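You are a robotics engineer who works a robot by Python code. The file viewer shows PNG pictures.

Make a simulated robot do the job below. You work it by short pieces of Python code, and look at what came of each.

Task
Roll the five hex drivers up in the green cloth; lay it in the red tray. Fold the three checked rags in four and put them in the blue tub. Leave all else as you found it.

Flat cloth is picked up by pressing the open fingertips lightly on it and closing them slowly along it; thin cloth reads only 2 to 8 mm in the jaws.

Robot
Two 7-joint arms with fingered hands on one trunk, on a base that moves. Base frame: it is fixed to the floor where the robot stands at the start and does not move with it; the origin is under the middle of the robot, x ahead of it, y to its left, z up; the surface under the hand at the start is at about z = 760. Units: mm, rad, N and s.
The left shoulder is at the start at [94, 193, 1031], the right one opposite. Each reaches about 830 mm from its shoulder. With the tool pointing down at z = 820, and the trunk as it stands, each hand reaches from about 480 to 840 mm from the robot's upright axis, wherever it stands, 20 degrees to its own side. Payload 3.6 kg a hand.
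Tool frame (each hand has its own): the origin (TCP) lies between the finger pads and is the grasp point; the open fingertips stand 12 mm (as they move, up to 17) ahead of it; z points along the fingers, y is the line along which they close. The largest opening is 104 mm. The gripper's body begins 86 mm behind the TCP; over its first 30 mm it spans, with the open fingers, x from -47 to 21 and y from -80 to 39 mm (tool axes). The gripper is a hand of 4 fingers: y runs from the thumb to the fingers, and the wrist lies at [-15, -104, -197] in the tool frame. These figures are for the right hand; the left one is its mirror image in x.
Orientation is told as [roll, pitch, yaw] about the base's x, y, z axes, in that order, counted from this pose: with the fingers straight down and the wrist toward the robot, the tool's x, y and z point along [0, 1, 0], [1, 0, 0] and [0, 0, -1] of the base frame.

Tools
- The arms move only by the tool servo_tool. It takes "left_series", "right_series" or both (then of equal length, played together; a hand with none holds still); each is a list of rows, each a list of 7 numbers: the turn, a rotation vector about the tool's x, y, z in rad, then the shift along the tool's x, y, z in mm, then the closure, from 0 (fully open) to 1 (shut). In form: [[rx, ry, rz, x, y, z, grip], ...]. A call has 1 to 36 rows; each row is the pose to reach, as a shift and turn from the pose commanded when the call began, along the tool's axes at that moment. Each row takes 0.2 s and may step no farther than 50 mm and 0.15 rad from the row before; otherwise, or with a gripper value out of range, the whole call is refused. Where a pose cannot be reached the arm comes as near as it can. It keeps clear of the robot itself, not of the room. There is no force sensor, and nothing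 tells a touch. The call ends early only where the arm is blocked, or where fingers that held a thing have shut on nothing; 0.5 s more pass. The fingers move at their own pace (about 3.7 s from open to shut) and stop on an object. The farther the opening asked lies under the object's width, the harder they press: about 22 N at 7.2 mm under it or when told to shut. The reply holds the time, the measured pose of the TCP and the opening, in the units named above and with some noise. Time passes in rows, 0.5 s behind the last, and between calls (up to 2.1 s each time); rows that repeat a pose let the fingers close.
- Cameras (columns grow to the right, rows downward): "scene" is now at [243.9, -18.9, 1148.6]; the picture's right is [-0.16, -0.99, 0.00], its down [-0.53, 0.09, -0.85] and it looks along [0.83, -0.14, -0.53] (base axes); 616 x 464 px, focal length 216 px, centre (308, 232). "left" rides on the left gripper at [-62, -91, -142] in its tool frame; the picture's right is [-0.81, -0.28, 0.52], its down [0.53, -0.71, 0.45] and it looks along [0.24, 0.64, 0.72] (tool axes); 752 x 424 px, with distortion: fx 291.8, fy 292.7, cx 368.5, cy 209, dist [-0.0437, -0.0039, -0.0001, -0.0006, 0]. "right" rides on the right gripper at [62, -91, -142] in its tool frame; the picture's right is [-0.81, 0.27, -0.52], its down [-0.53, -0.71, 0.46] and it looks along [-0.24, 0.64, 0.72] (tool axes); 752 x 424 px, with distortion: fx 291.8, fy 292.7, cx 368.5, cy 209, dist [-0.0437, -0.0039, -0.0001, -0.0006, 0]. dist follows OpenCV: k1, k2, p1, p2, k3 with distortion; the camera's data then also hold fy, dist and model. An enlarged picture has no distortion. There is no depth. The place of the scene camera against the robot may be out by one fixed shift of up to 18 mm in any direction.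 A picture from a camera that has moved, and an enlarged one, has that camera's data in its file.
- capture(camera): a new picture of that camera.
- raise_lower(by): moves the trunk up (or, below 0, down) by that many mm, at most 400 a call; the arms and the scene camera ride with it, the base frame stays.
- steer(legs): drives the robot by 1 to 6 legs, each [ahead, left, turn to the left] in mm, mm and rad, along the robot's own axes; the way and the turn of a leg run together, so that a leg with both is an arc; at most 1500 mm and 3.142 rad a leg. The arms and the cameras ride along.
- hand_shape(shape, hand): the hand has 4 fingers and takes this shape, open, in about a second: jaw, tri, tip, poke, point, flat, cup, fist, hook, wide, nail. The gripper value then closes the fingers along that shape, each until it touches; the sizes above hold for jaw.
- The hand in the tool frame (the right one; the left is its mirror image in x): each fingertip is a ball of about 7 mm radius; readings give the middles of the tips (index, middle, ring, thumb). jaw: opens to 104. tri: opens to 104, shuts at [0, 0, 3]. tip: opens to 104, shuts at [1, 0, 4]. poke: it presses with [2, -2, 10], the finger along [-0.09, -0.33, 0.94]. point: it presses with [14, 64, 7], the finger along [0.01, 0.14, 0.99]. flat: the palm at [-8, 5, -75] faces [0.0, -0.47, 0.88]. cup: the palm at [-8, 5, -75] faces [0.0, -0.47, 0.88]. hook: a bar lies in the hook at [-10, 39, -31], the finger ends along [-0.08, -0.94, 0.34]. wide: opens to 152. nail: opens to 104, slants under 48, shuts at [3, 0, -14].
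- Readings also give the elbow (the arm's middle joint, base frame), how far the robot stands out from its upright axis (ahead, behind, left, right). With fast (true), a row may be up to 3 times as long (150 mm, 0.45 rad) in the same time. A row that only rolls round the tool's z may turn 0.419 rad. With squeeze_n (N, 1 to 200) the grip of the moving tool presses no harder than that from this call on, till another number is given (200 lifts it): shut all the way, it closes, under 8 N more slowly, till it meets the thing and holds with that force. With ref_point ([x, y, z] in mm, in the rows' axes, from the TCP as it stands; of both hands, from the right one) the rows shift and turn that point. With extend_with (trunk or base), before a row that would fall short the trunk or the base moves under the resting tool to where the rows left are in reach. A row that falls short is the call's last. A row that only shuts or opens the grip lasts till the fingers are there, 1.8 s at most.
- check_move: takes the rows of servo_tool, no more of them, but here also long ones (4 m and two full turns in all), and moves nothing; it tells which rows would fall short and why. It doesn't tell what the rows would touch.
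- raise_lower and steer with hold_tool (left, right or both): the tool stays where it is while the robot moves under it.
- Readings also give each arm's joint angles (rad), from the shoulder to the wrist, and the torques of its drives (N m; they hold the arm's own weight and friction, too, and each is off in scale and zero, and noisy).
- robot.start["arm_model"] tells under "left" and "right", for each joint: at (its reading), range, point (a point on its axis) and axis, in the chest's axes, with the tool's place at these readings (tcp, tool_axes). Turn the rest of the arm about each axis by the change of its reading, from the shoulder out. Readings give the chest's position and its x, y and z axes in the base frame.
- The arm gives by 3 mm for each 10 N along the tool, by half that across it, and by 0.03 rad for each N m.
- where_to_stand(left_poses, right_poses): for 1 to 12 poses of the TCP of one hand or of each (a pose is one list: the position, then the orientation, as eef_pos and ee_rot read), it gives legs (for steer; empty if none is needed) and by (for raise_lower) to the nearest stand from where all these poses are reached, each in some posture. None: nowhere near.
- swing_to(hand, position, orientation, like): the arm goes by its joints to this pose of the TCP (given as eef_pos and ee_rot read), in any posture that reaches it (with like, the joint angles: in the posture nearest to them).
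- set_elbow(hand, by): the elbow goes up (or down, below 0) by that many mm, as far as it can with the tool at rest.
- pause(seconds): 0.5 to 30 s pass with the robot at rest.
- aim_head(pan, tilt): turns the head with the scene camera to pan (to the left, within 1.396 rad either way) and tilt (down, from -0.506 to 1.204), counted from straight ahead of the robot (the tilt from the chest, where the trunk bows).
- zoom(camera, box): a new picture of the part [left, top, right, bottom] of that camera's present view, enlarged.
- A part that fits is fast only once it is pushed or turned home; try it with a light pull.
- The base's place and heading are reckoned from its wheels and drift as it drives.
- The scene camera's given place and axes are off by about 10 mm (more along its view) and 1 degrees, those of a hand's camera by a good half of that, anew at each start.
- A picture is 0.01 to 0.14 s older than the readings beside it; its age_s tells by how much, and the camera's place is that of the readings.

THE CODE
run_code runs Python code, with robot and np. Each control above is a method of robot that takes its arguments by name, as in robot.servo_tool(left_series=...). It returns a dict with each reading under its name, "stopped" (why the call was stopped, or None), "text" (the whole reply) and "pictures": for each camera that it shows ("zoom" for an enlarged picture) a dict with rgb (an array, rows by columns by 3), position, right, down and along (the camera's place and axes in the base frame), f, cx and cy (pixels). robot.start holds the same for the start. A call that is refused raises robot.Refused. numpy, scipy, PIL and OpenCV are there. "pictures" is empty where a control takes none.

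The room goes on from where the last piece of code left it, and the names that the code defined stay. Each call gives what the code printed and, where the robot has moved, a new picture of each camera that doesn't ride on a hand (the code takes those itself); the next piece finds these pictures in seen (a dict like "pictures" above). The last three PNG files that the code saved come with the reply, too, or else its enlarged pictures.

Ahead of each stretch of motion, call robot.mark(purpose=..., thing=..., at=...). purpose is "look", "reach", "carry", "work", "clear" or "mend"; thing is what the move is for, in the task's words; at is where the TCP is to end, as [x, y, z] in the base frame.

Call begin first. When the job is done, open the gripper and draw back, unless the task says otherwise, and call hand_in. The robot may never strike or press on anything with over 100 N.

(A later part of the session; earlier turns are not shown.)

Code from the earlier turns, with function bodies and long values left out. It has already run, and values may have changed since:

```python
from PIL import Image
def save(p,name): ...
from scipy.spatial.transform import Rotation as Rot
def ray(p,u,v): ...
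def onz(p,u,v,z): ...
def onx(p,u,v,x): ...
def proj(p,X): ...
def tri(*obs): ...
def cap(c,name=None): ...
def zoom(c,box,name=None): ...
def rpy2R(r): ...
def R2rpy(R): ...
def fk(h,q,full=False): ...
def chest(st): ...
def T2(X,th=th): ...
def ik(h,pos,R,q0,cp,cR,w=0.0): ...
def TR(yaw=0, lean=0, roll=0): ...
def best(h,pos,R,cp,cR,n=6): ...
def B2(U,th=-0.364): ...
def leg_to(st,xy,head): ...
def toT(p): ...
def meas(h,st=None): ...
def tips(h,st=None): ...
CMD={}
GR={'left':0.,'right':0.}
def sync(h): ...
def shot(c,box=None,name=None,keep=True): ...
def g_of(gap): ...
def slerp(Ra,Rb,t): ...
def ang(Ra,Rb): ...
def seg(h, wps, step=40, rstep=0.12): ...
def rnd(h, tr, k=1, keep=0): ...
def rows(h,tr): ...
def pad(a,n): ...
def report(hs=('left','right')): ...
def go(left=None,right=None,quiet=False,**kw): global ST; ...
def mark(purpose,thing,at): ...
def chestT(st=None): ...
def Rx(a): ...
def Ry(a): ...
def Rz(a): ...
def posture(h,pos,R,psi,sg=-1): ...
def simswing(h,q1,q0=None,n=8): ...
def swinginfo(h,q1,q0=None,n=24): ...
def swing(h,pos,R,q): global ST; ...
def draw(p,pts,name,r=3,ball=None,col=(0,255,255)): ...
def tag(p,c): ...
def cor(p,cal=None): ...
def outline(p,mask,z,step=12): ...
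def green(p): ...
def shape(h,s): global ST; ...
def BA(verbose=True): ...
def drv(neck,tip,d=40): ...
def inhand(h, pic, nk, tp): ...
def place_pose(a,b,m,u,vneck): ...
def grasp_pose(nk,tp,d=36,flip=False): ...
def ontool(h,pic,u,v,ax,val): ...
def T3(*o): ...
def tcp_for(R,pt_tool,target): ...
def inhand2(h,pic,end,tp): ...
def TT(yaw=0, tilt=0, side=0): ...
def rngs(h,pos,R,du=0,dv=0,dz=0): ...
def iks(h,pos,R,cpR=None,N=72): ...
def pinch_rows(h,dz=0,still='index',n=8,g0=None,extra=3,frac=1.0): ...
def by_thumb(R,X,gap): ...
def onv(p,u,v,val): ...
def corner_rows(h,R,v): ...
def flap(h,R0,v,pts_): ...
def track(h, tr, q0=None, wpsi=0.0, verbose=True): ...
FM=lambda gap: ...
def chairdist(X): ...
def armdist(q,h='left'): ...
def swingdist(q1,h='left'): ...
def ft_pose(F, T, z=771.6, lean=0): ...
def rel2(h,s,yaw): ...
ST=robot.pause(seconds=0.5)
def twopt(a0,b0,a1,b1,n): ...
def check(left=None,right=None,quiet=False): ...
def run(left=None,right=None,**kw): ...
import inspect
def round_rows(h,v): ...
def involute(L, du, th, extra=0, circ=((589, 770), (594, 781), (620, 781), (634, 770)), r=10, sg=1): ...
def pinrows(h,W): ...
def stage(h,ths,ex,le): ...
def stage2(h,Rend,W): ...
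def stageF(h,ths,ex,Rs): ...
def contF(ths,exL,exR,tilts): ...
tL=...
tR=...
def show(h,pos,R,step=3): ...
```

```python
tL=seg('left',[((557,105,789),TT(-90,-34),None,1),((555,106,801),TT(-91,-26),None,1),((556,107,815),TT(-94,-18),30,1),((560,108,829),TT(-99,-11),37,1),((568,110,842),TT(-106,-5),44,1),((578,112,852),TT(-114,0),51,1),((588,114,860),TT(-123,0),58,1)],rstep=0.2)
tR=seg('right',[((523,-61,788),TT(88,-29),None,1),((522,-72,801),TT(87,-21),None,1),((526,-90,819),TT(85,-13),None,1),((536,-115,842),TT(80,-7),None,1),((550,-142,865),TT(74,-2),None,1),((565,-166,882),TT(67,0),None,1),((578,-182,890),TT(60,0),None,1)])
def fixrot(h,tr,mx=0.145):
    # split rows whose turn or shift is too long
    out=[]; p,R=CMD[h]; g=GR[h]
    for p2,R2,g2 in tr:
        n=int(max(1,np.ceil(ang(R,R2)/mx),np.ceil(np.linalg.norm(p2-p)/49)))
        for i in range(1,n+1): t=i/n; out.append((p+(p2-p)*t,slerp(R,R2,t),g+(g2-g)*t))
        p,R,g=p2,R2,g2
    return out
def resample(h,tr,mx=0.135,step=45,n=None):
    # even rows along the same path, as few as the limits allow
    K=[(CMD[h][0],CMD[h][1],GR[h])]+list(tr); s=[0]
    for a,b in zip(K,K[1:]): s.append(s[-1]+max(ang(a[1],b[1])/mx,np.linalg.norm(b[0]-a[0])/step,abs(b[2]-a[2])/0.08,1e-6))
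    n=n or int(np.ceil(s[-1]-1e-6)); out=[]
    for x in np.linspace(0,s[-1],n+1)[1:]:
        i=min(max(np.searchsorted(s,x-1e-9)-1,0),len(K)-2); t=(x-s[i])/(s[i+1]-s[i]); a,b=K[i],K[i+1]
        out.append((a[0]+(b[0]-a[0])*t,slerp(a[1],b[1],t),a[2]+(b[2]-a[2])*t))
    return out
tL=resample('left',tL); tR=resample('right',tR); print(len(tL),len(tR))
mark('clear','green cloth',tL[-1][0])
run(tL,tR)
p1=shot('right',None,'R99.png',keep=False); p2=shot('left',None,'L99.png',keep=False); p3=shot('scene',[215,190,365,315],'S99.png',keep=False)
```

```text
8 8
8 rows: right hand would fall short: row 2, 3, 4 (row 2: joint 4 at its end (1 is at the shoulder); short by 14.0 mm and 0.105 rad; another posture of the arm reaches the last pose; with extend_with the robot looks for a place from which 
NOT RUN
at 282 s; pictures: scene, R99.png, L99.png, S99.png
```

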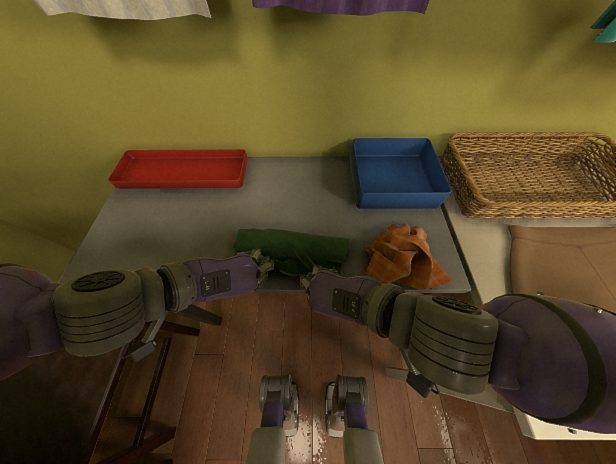

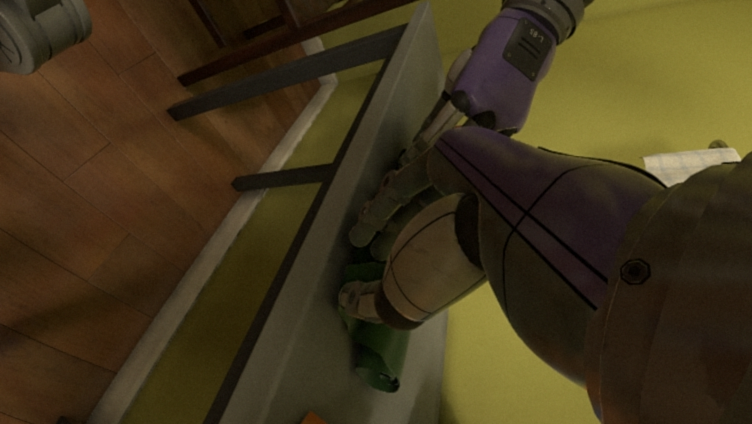

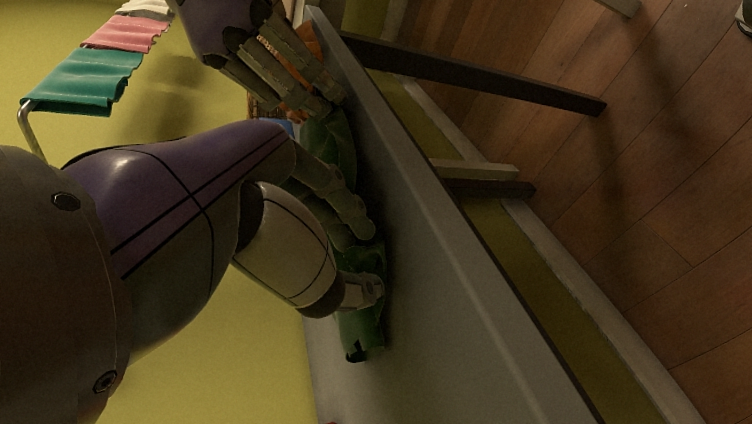

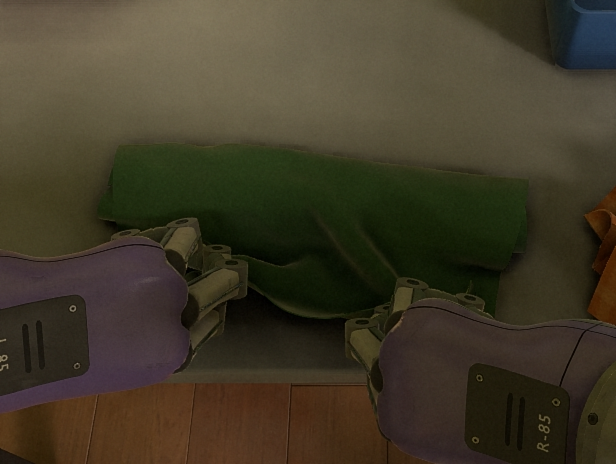

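```python
tR=seg('right',[((528,-57,786),TT(88,-29),None,1),((531,-61,795),TT(88,-21),None,1),((537,-69,806),TT(88,-13),None,1),((547,-84,820),TT(87,-5),None,1),((562,-108,838),TT(84,1),None,1),((582,-136,854),TT(79,4),None,1),((602,-160,865),TT(72,4),None,1),((618,-176,870),TT(65,2),None,1)])
tR=fixrot('right',tR)
run(tL,tR)
p1=shot('right',None,'R99.png',keep=False); p2=shot('left',None,'L99.png',keep=False); p3=shot('scene',[215,190,365,315],'S99.png',keep=False)
```

```text
left [587.9 113.5 860.1] err [-0.1 -0.5  0.1] rot 0.003 gap 57.0 q [2.13, 0.98, -1.9, 1.95, 2.14, -1.1, -1.42] elb [ 478.8  406.1 1140. ]
right [ 617.8 -176.4  869.2] err [-0.2 -0.4 -0.8] rot 0.001 gap 22.6 q [1.41, 1.16, -1.05, 2.2, 1.44, -1.01, -0.2] elb [ 408.2 -498.3 1059. ]
at 285 s; pictures: scene, R99.png, L99.png, S99.png
```

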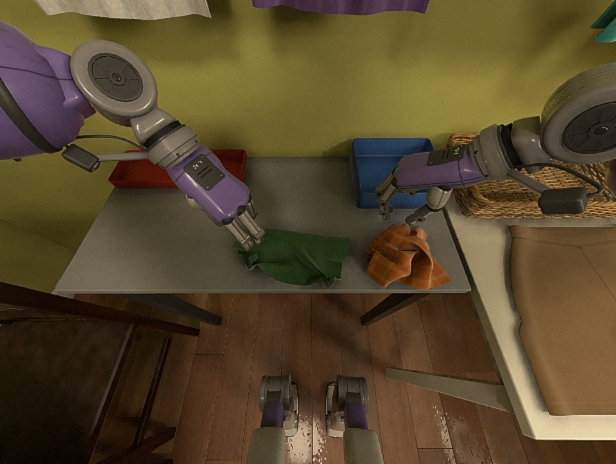

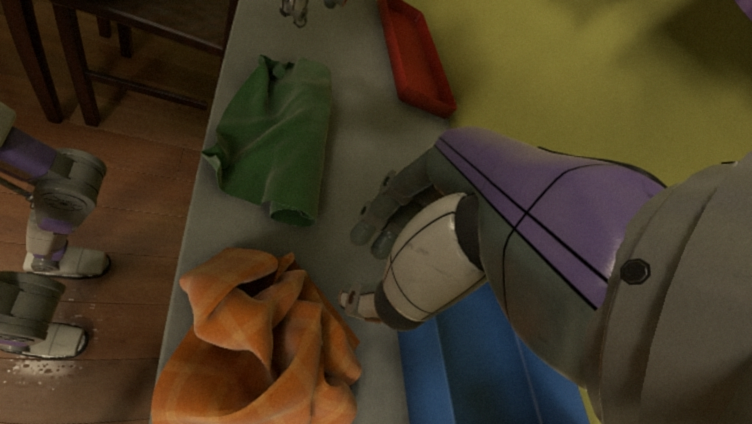

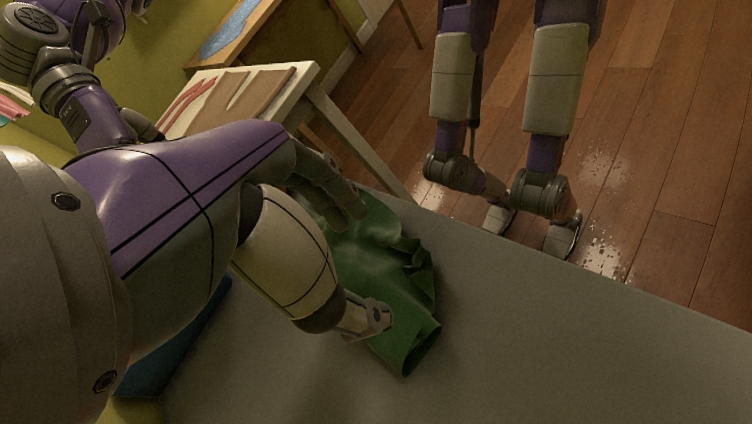

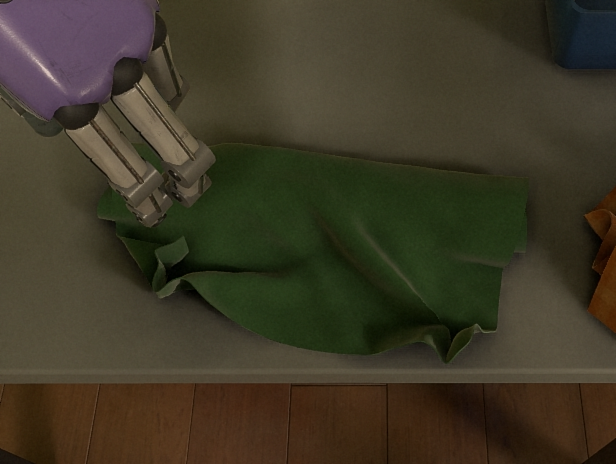

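```python
zr=shot('right',[190,40,390,240],'R100.png',keep=False)
tL=resample('left',seg('left',[((600,85,858),TR(-145),68,1),((610,45,845),TR(-168),78,1),((613,24,828),TR(-183),84,1),((613,20,815),TR(-188),84,1)]),mx=0.2,step=30)
def okrows(h,tr):
    p,R=CMD[h]
    for p2,R2,g in tr:
        rv=Rot.from_matrix(R.T@R2).as_rotvec()
        if np.linalg.norm(rv)>0.15 and (np.linalg.norm(rv[:2])>1e-3 or np.linalg.norm(rv)>0.41): return False
        p,R=p2,R2
    return True
print(len(tL),okrows('left',tL))
tL=resample('left',tL,mx=0.14,step=30); print(len(tL))
o=track('left',tL[::3])
mark('reach','green cloth',(613,20,773))
run(tL,None)
p1=shot('right',None,'R101.png',keep=False); p2=shot('left',None,'L101.png',keep=False)
```

```text
6 True
9
102 [2.13, 0.9, -1.9, 1.9, 2.17, -1.16, -1.52] step 0.1 [ 497.  390. 1141.]
102 [2.1, 0.68, -1.87, 1.74, 2.19, -1.35, -1.76] step 0.25 [ 543.  336. 1136.]
102 [2.06, 0.44, -1.87, 1.58, 2.15, -1.51, -2.01] step 0.24 [ 576.  271. 1124.]
left [613.3  19.9 815.2] err [ 0.3 -0.1  0.2] rot 0.005 gap 83.6 q [2.02, 0.31, -1.89, 1.48, 2.08, -1.59, -2.19] elb [ 587.5  230.3 1110. ]
at 287 s; pictures: scene, R100.png, R101.png, L101.png
```

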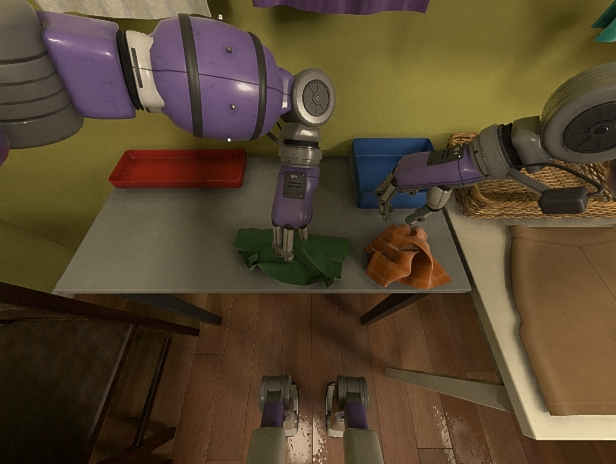

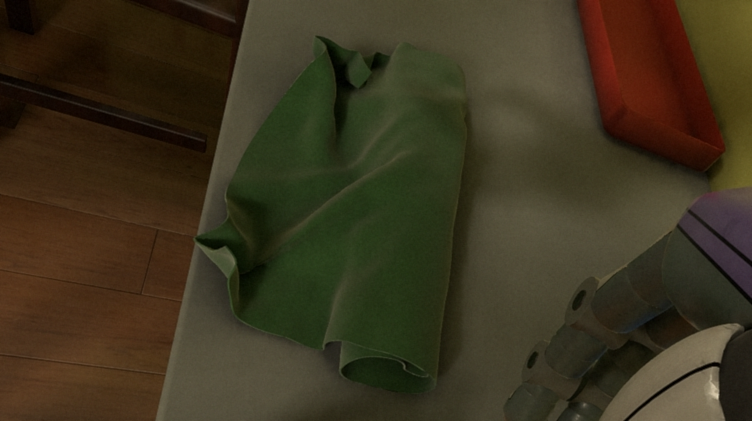

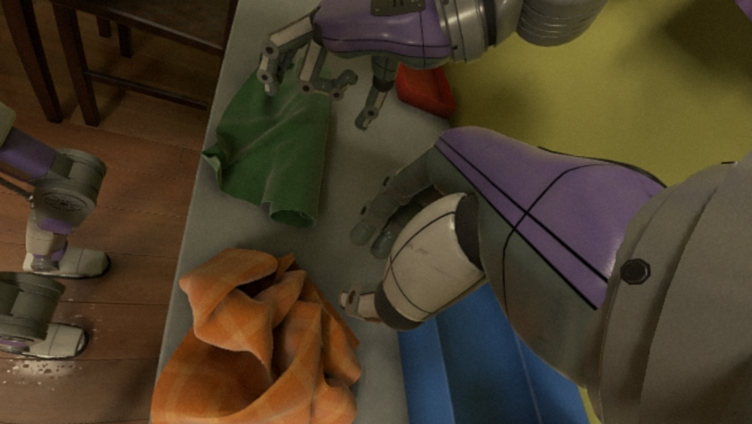

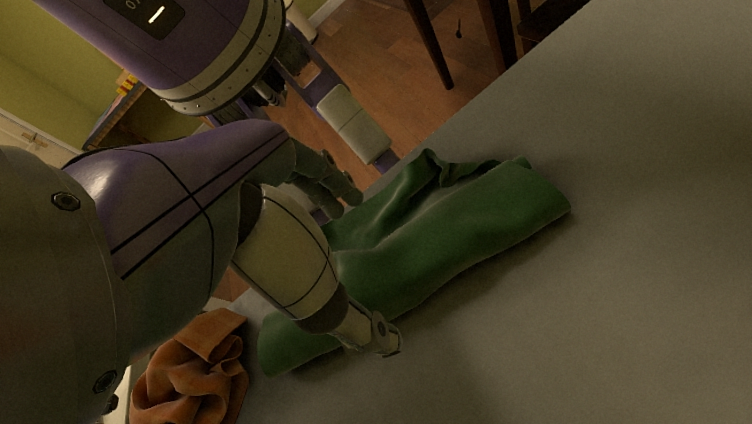

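```python
tL=seg('left',[((613,20,797),None,None,1),((613,20,781),None,None,1),((613,20,773.6),None,None,1),(None,None,76,1),(None,None,68,1),(None,None,60,1),(None,None,52,1),(None,None,40,1)])
run(tL,None,squeeze_n=6)
print(tips('left').round(1))
p1=shot('right',[190,40,420,250],'R102.png',keep=False); p2=shot('left',[230,120,620,400],'L102.png',keep=False); p3=shot('scene',[215,190,365,315],'S102.png',keep=False)
```

```text
left [612.6  19.9 774.2] err [-0.4 -0.1  0.6] rot 0.005 gap 47.0 q [1.94, 0.28, -1.9, 1.41, 2.02, -1.55, -2.22] elb [ 584.6  223.8 1084. ]
[[582.1  33.7 770.4]
 [579.5  15.5 769.9]
 [616.4  -5.9 835.3]
 [641.5  16.3 771.1]]
at 290 s; pictures: scene, R102.png, L102.png, S102.png
```

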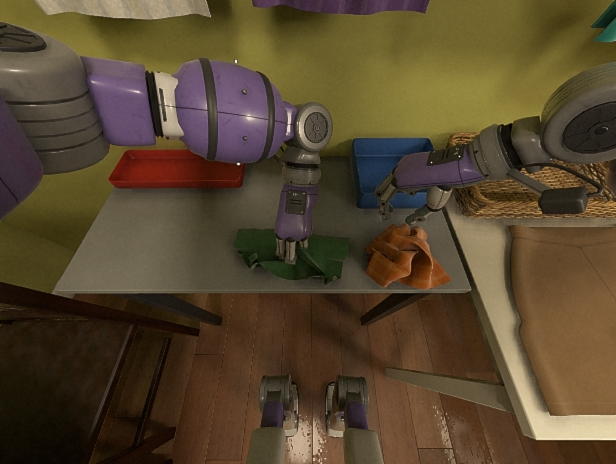

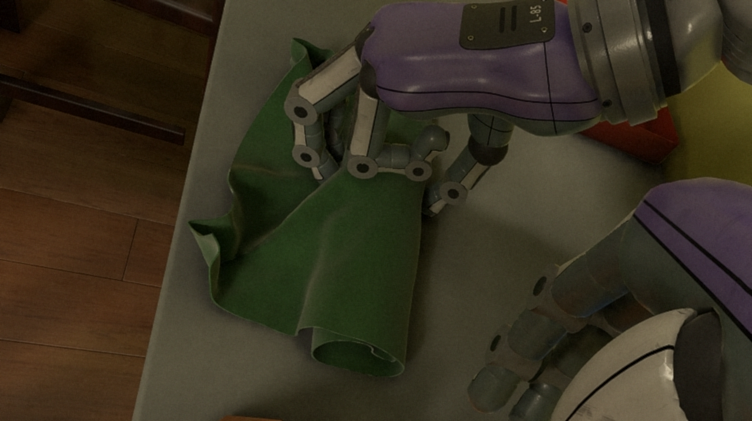

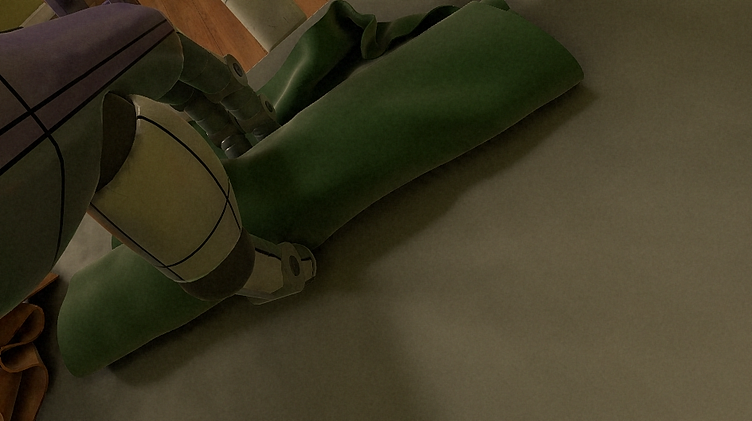

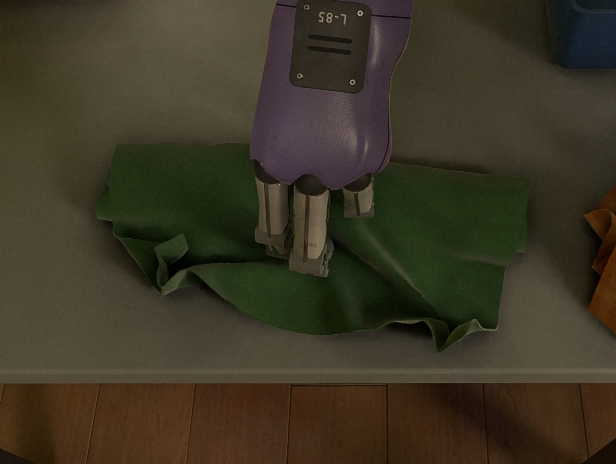

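```python
tL=seg('left',[((613,20,778),None,None,1),((613,20,786),None,None,1),((614,21,798),None,None,1),((616,24,813),None,None,1),((618,28,828),None,None,1)])
mark('carry','green cloth roll',(827,319,780))
run(tL,None)
p1=shot('right',[170,0,420,250],'R103.png',keep=False); p2=shot('left',[230,120,620,400],'L103.png',keep=False); p3=shot('scene',[200,180,365,315],'S103.png',keep=False)
```

```text
STOPPED stopped in row 5 (left hand): the held thing left the tool; the commanded pose is now the measured one t: 291.8
left_eef_pos: [587.4, -194.6, 827.3]
left_ee_rot: [0.002, -0.002, 2.642]
left_finger_gap: 38.5
left_shape: tri
left_fingertips: [[-8.7, 26.7, 4.1], [8.7, 26.5, 4.0], [25.0, -6.4, -58.2], [0.0, -26.4, 3.6]]
left_joint angles: [2.026, 0.333, -1.862, 1.484, 2.077, -1.618, -2.19]
left_joint torques: [14.59, -0.45, 6.57, -0.44, 0.58, -0.48, -0.11]
left_elbow: [632.0, 14.0, 1115.0]
right_eef_pos: [514.4, -384.4, 869.0]
right_ee_rot: [0.031, 0.016, 0.771]
right_finger_gap: 22.6
right_shape: tri
right_fingertips: [[9.5, 18.6, 4.1], [-7.6, 19.0, 4.0], [-24.8, -6.7, -55.9], [-0.6, -21.0, 2.8]]

left [618.2  27.3 827.3] err [ 0.2 -0.7 -0.7] rot 0.005 gap 38.5 q [2.03, 0.33, -1.86, 1.48, 2.08, -1.62, -2.19] elb [ 585.6  238.1 1115. ]
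at 292 s; pictures: scene, R103.png, L103.png, S103.png
```

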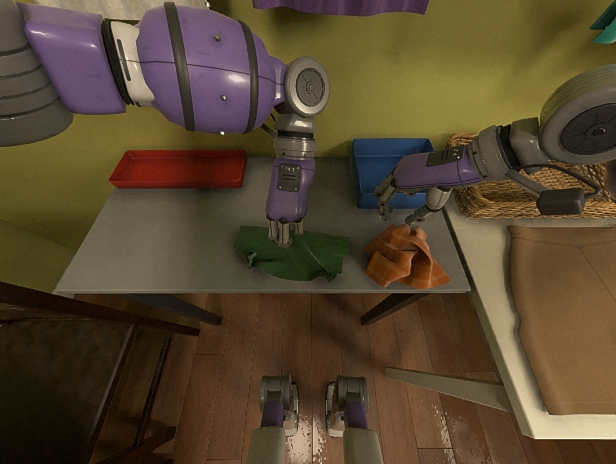

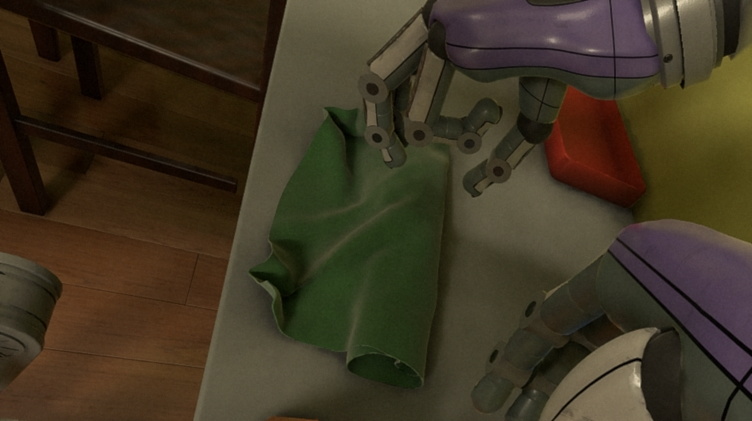

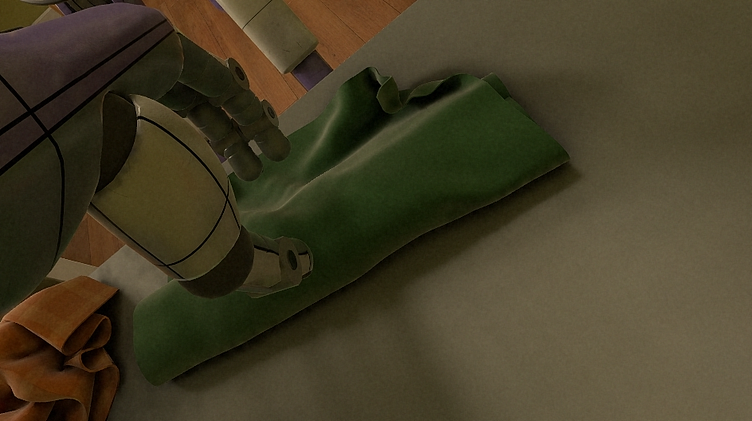

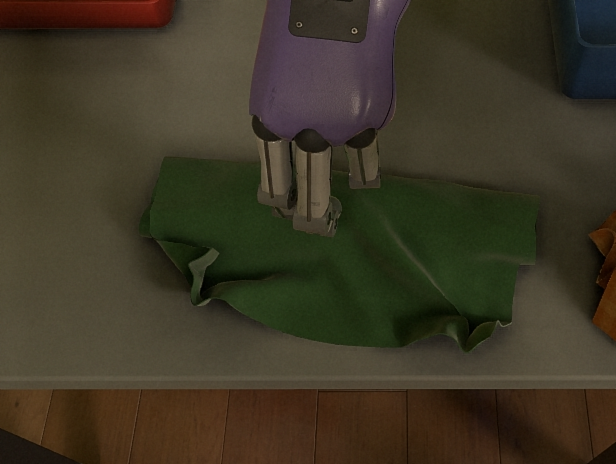

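```python
C=cor(p3)
for a in [(163,157),(240,160),(395,174),(460,185),(537,198)]: print('far',a,onz(C,*a,780).round())
for a in [(140,233),(533,264),(400,347),(300,340),(470,350),(200,305)]: print(a,onz(C,*a,768).round())
pz=shot('scene',[225,210,365,300],'S104.png',keep=False)
im=np.clip(pz['rgb'].astype(float)*2.6,0,255).astype(np.uint8); Image.fromarray(im).save('S104.png')
pz2=shot('right',[200,50,380,240],'R104.png',keep=False)
im=np.clip(pz2['rgb'].astype(float)*2.2,0,255).astype(np.uint8); Image.fromarray(im).save('R104.png')
pz3=shot('left',[240,130,560,390],'L104.png',keep=False)
im=np.clip(pz3['rgb'].astype(float)*2.2,0,255).astype(np.uint8); Image.fromarray(im).save('L104.png')
```

```text
far (163, 157) [651. 136. 780.]
far (240, 160) [649.  86. 780.]
far (395, 174) [639. -14. 780.]
far (460, 185) [631. -54. 780.]
far (537, 198) [ 622. -102.  780.]
(140, 233) [602. 146. 768.]
(533, 264) [583. -98. 768.]
(400, 347) [531. -17. 768.]
(300, 340) [534.  41. 768.]
(470, 350) [529. -58. 768.]
(200, 305) [555. 102. 768.]
at 292 s; pictures: S104.png, R104.png, L104.png
```

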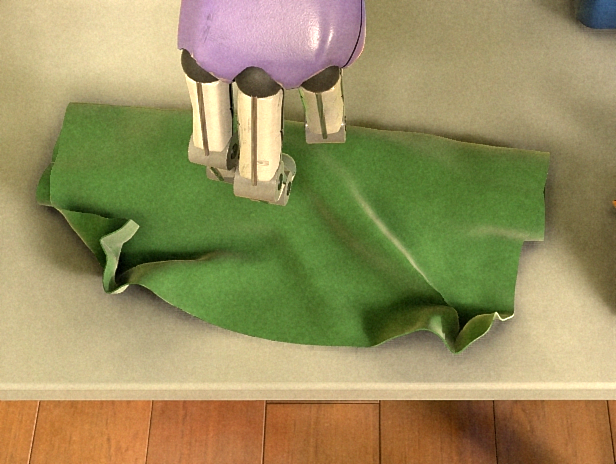

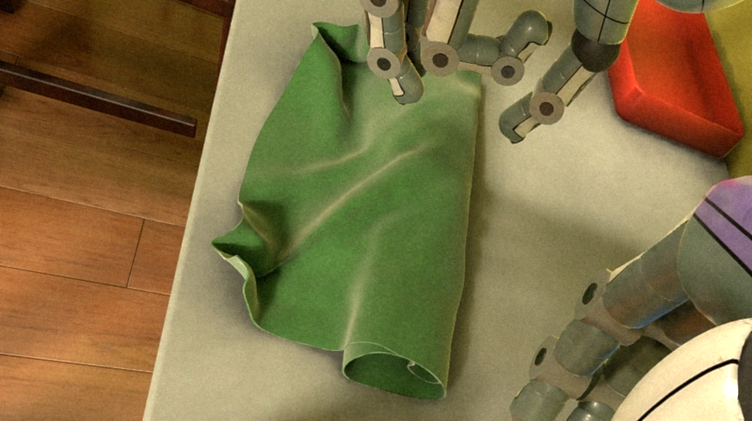

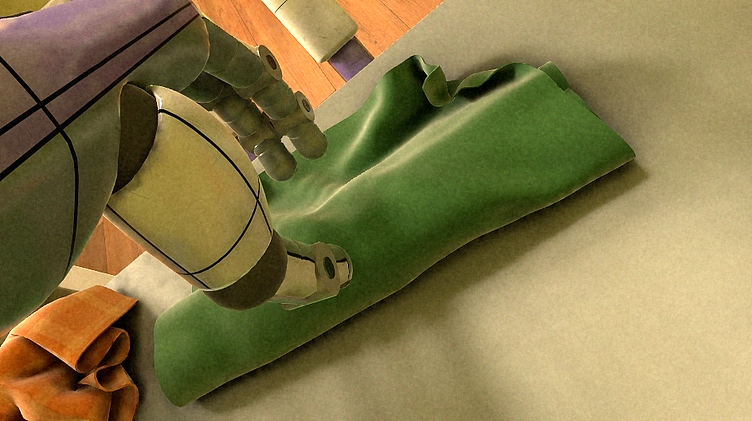

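```python
GR['left']=g_of(40)
tL=seg('left',[((616,24,824),TR(-188),48,1),((615,22,820),None,56,1),((614,21,815),None,64,1),((613.5,20,810),None,72,1),((613.5,20,802),None,79,1),((613.5,20,790),None,80,1),((613.5,20,778),None,80,1),((613.5,20,772.4),None,79,1),(None,None,71,1),(None,None,63,1),(None,None,55,1),(None,None,45,1),(None,None,14,1)])
mark('mend','green cloth roll',(613.5,20,772.4))
run(tL,None,squeeze_n=13)
print(tips('left').round(1))
def bright(p,name,k=2.2):
    im=np.clip(p['rgb'].astype(float)*k,0,255).astype(np.uint8); Image.fromarray(im).save(name)
p1=shot('right',[190,40,420,250],keep=False); p2=shot('left',[230,120,620,400],keep=False); p3=shot('scene',[215,190,365,315],keep=False)
bright(p1,'R105.png'); bright(p2,'L105.png'); bright(p3,'S105.png')
```

```text
left [613.5  20.1 772.6] err [0.  0.1 0.2] rot 0.005 gap 43.7 q [1.93, 0.28, -1.9, 1.4, 2.01, -1.55, -2.23] elb [ 584.1  222.5 1083. ]
[[583.6  32.8 768.5]
 [583.3  15.3 769.3]
 [616.2  -4.8 837. ]
 [641.7  17.4 769.4]]
at 297 s; pictures: scene, R105.png, L105.png, S105.png
```

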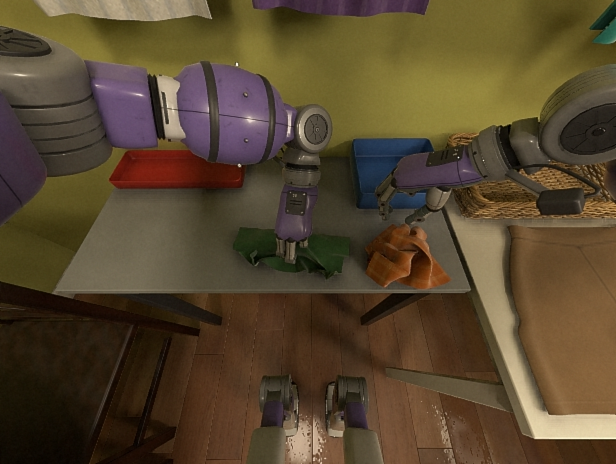

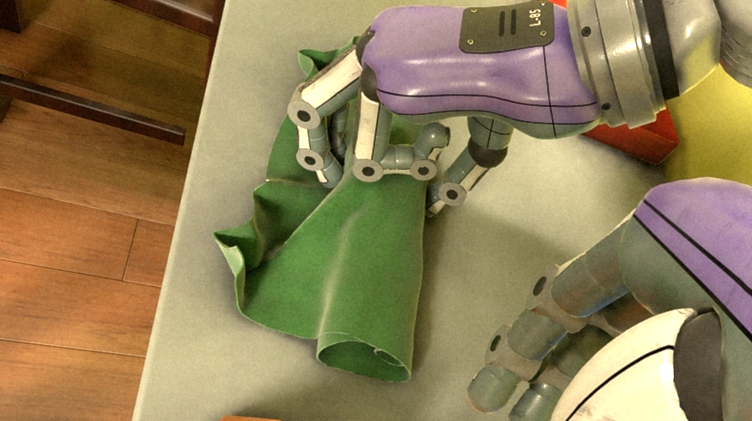

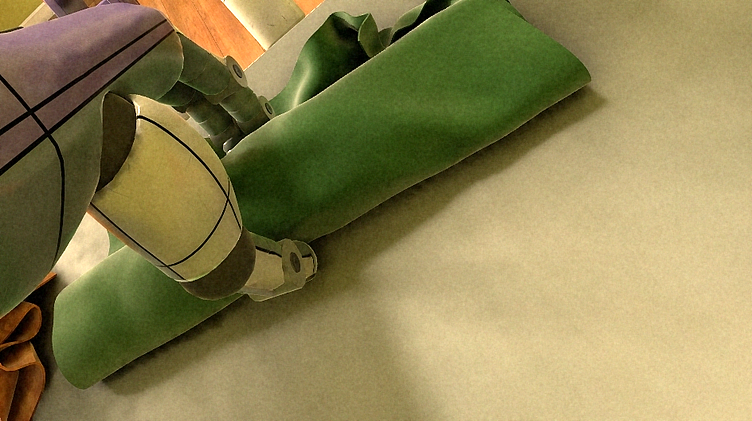

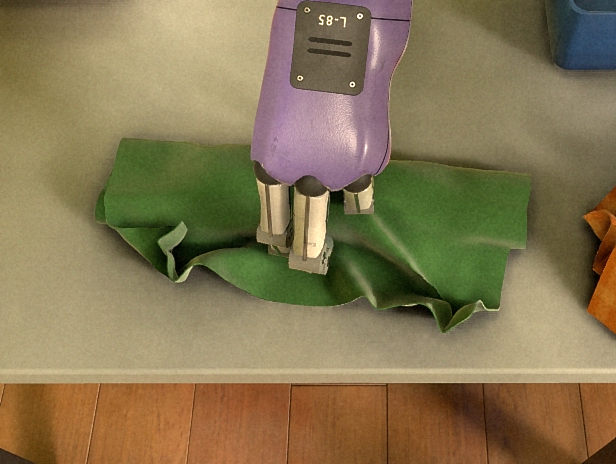

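```python
tL=seg('left',[((613.5,20,775),None,None,1),((613.5,20,778),None,None,1),((613.5,20,781),None,None,1),((613.5,20,784),None,None,1),((613.5,20,788),None,None,1)])
mark('carry','green cloth roll',(827,319,780))
run(tL,None)
print(tips('left').round(1))
p1=shot('right',[190,30,420,240],keep=False); p2=shot('left',[230,120,620,400],keep=False); p3=shot('scene',[215,190,365,315],keep=False)
bright(p1,'R106.png'); bright(p2,'L106.png'); bright(p3,'S106.png')
```

```text
left [613.6  20.2 787.8] err [ 0.1  0.2 -0.2] rot 0.004 gap 42.9 q [1.95, 0.3, -1.88, 1.43, 2.02, -1.57, -2.21] elb [ 584.5  227.  1091. ]
[[584.9  32.9 784.7]
 [582.7  15.1 784.1]
 [614.6  -4.3 853.4]
 [642.4  17.5 784.9]]
at 298 s; pictures: scene, R106.png, L106.png, S106.png
```

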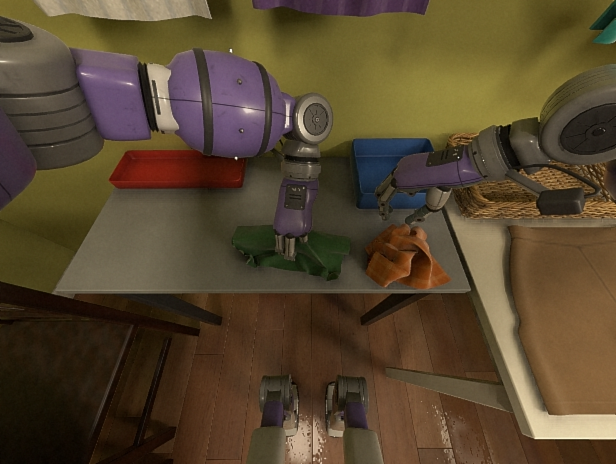

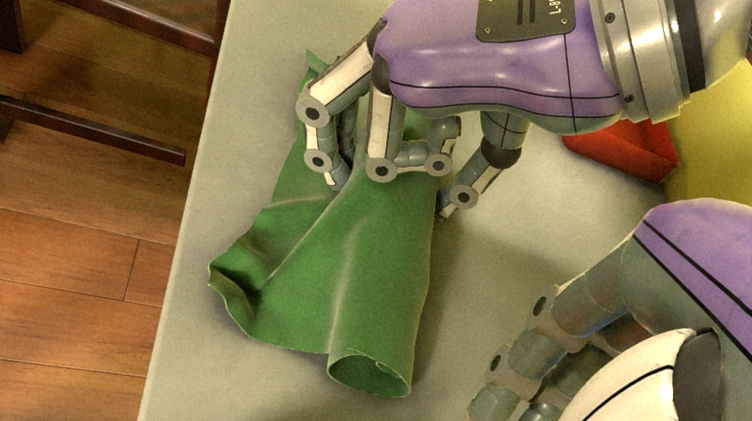

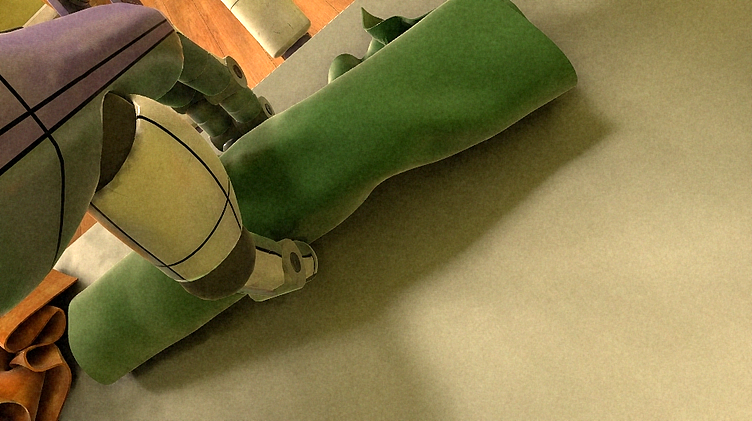

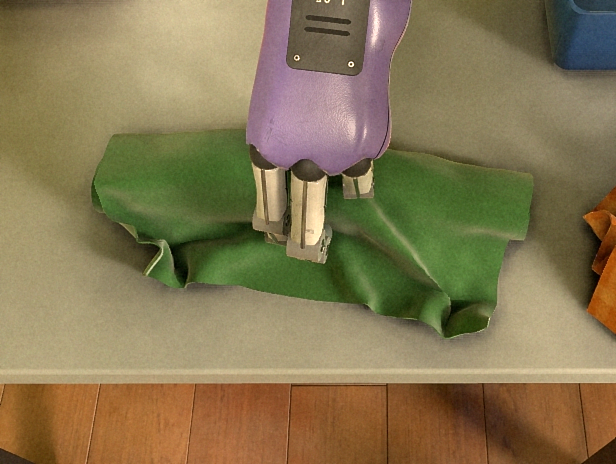

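```python
K=[((620,35,794),-178),((634,75,797),-150),((642,115,798),-120),((645,155,798),-90),((650,200,799),-60),((665,255,802),-32),((690,300,806),-11),((720,319,810),-1)]
tL=resample('left',seg('left',[(p,TR(y,-6*max(0,(y+90)/90)),None,1) for p,y in K]),mx=0.14,step=25); tL=rnd('left',tL,2); print(len(tL))
o=track('left',tL,verbose=False)
for x in o[::3]+o[-1:]: print(x[0],x[1].round(2).tolist(),x[3].round(),round(swingdist(x[1])) if False else '')
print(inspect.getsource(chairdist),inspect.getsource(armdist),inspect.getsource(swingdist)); print(check(tL,None))
```

```text
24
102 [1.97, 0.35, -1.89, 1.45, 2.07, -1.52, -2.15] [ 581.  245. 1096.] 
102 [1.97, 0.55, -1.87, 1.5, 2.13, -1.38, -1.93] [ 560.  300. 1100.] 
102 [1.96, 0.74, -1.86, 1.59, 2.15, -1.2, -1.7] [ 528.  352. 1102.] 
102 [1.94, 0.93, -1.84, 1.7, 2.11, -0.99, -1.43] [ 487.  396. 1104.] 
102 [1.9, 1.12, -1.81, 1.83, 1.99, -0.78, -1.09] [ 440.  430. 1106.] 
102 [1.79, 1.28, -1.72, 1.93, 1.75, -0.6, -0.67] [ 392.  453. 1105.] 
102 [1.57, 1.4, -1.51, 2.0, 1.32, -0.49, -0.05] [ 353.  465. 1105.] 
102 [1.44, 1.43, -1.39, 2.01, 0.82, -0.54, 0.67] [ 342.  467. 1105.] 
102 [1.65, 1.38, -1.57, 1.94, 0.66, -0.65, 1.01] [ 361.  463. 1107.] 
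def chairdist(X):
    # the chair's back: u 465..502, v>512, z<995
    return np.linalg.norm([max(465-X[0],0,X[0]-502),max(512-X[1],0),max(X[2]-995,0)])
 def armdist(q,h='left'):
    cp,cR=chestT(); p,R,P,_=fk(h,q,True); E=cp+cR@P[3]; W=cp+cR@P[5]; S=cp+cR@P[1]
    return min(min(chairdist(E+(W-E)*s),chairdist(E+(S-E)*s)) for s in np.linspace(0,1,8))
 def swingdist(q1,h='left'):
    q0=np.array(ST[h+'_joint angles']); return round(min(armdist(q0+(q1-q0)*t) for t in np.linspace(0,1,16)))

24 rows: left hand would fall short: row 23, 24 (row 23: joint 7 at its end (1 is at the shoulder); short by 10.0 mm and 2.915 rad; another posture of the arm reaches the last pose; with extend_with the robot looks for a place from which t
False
at 298 s; pictures: scene
```

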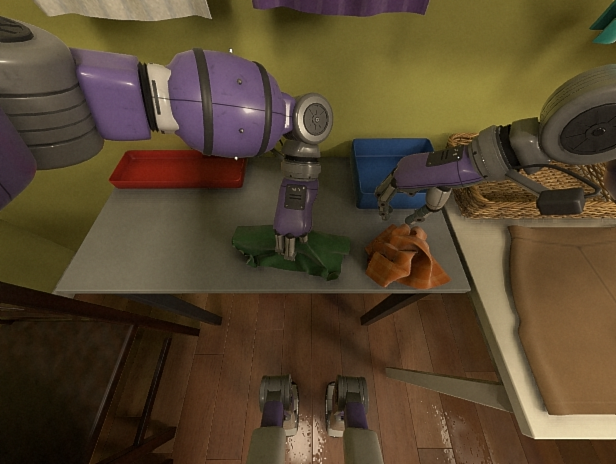

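```python
mark('carry','green cloth roll',(827,319,780))
a,b=tL[:14],tL[14:]
if run(a,None):
    print(ST['left_finger_gap'])
    if ST['left_finger_gap']>35: run(b,None)
print(armdist(np.array(ST['left_joint angles'])))
p1=shot('right',[250,0,560,200],keep=False); p2=shot('left',None,keep=False); p3=shot('scene',[90,120,290,270],keep=False)
bright(p1,'R107.png',1.6); bright(p2,'L107.png',1.6); bright(p3,'S107.png',1.6)
```

```text
left [647.2 172.8 798.7] err [ 0.2 -0.2  0.3] rot 0.006 gap 41.4 q [1.97, 1.17, -1.91, 1.87, 1.98, -0.67, -1.0] elb [ 428.1  438.1 1116. ]
41.4
left [720.1 318.8 810.5] err [ 0.1 -0.2  0.5] rot 0.002 gap 23.3 q [1.96, 1.37, -1.92, 1.94, 0.63, -0.61, 1.1] elb [ 368.5  462.5 1122. ]
126.70834922302669
at 307 s; pictures: scene, R107.png, L107.png, S107.png
```

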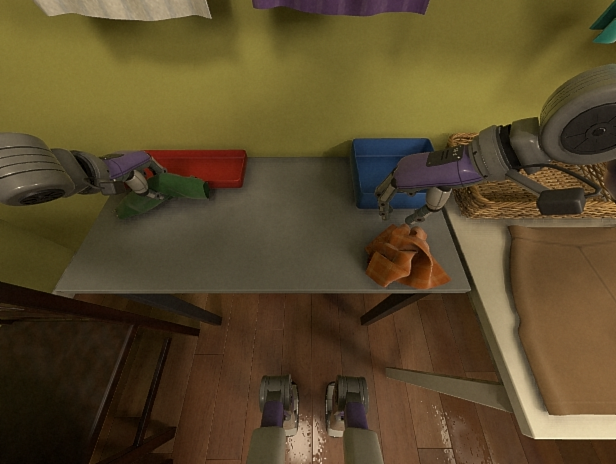

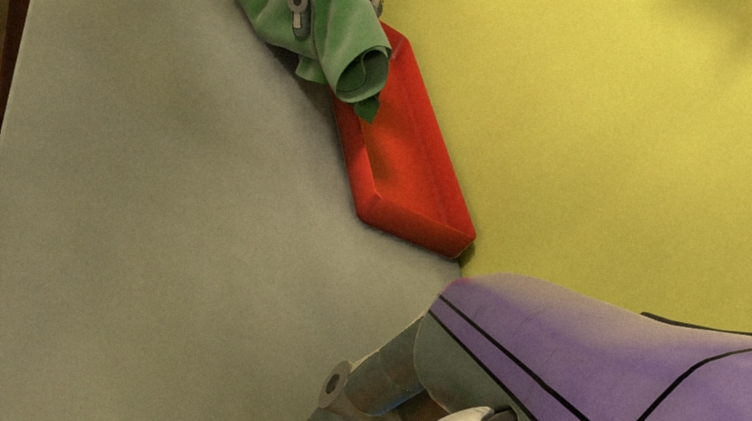

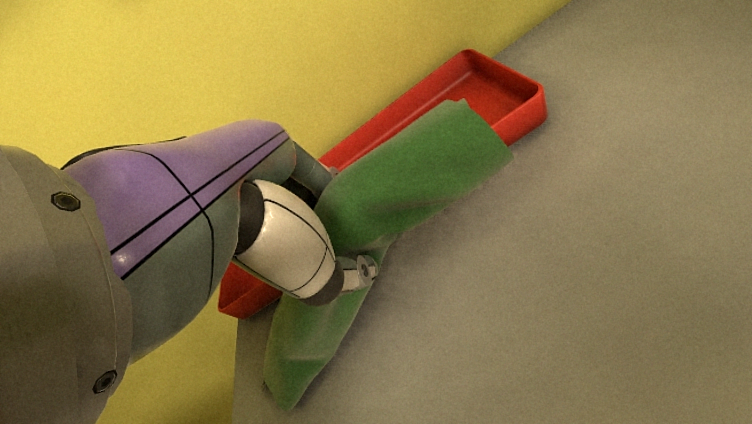

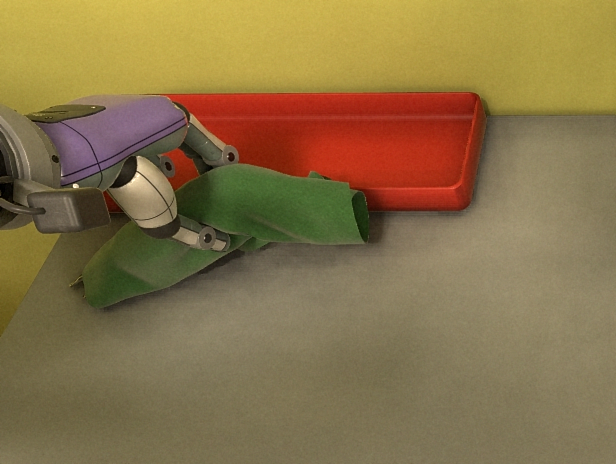

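```python
print(tips('left').round(1))
q1=shot('scene',[105,160,225,240],keep=False); q2=shot('left',[200,230,420,424],keep=False); q3=shot('right',[320,0,440,70],keep=False)
bright(q1,'S108.png',1.9); bright(q2,'L108.png',1.9); bright(q3,'R108.png',1.9)
print('left end',T3((p3,97,308),(p2,287,410)),T3((p3,72,286),(p2,263,385)))
print('right end',T3((p3,362,243),(p2,513,157)),T3((p3,350,183),(p2,465,100)))
```

```text
[[738.6 310.9 808.8]
 [737.  327.5 808.9]
 [709.6 343.2 875.3]
 [709.7 317.7 809. ]]
left end (array([673.5, 422.7, 767.7]), [0.6, 0.6]) (array([715.8, 485.7, 734.6]), [1.1, 1.1])
right end (array([713.3, 213.6, 808.3]), [7.3, 7.3]) (array([740.1, 217.1, 839.2]), [5.6, 5.6])
at 307 s; pictures: S108.png, L108.png, R108.png
```

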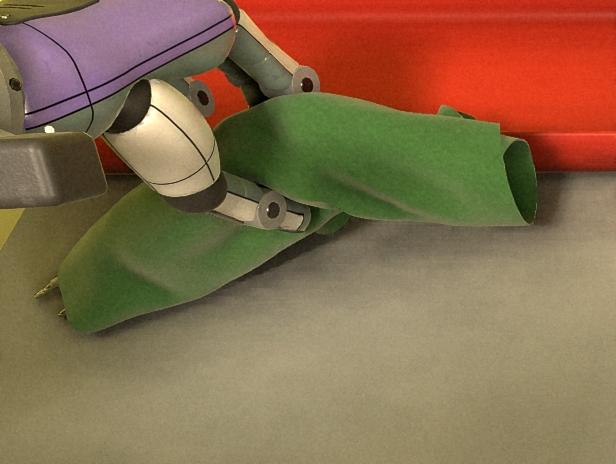

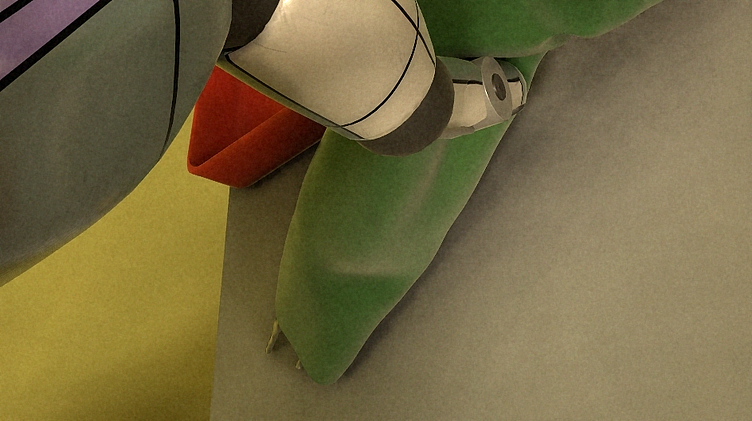

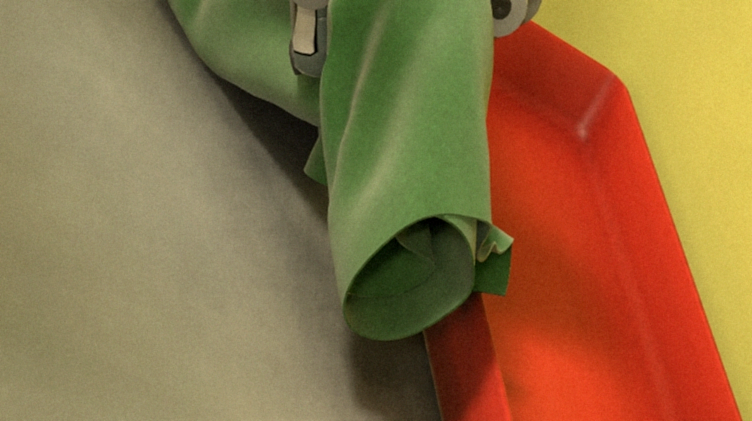

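```python
tL=seg('left',[((712,320,804),TR(1,-5),None,1),((703,322,795),TR(3,-3),None,1),((695,324,785),TR(5,-1.5),None,1),((690,326,777),TR(6,0),None,1),((689,327,773),TR(6,0),None,1),(None,None,30,1),(None,None,38,1),(None,None,46,1),(None,None,54,1),(None,None,62,1),(None,None,70,1),(None,None,76,1)])
mark('mend','green cloth roll',(689,327,773))
run(tL,None)
print(armdist(np.array(ST['left_joint angles'])))
p1=shot('right',[230,0,450,125],keep=False); p2=shot('left',None,keep=False); p3=shot('scene',[90,160,240,272],keep=False)
bright(p1,'R109.png',1.7); bright(p2,'L109.png',1.7); bright(p3,'S109.png',1.7)
```

```text
left [688.7 327.  773. ] err [-0.3  0.   0. ] rot 0.006 gap 75.8 q [1.89, 1.36, -1.93, 1.95, 0.6, -0.71, 1.22] elb [ 369.8  461.9 1115. ]
121.76718313223307
at 311 s; pictures: scene, R109.png, L109.png, S109.png
```

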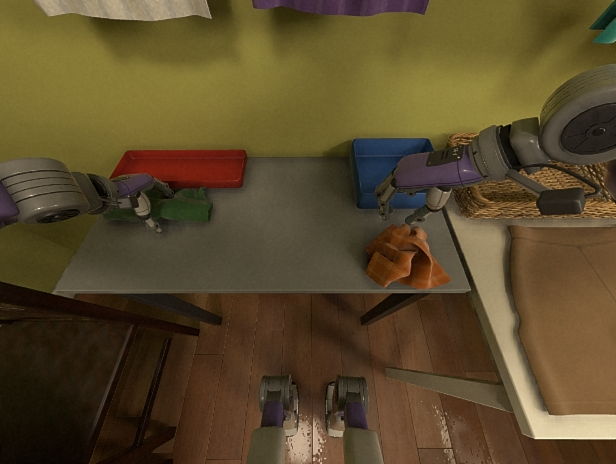

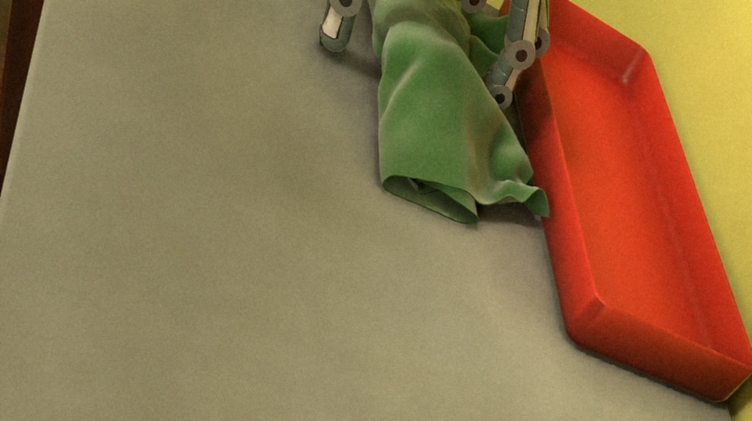

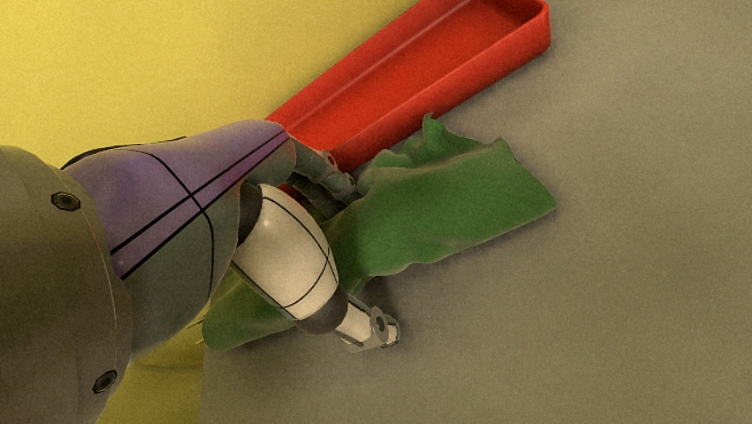

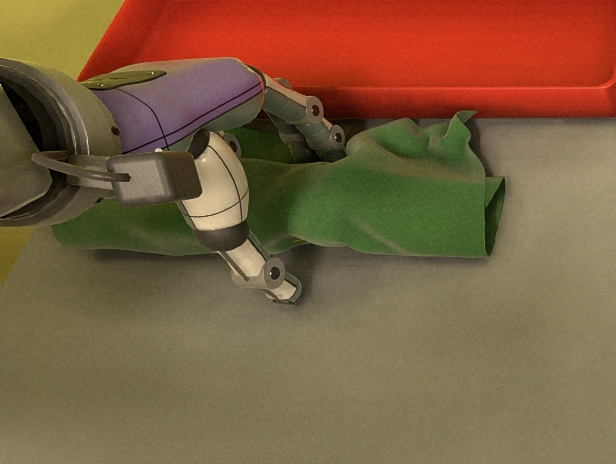

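```python
q1=shot('scene',[135,195,195,240],keep=False); q2=shot('left',[170,260,350,380],keep=False); q3=shot('left',[320,110,570,320],keep=False)
bright(q1,'S110.png',2.0); bright(q2,'L110.png',2.0); bright(q3,'L111.png',2.0)
```

```text
at 311 s; pictures: S110.png, L110.png, L111.png
```

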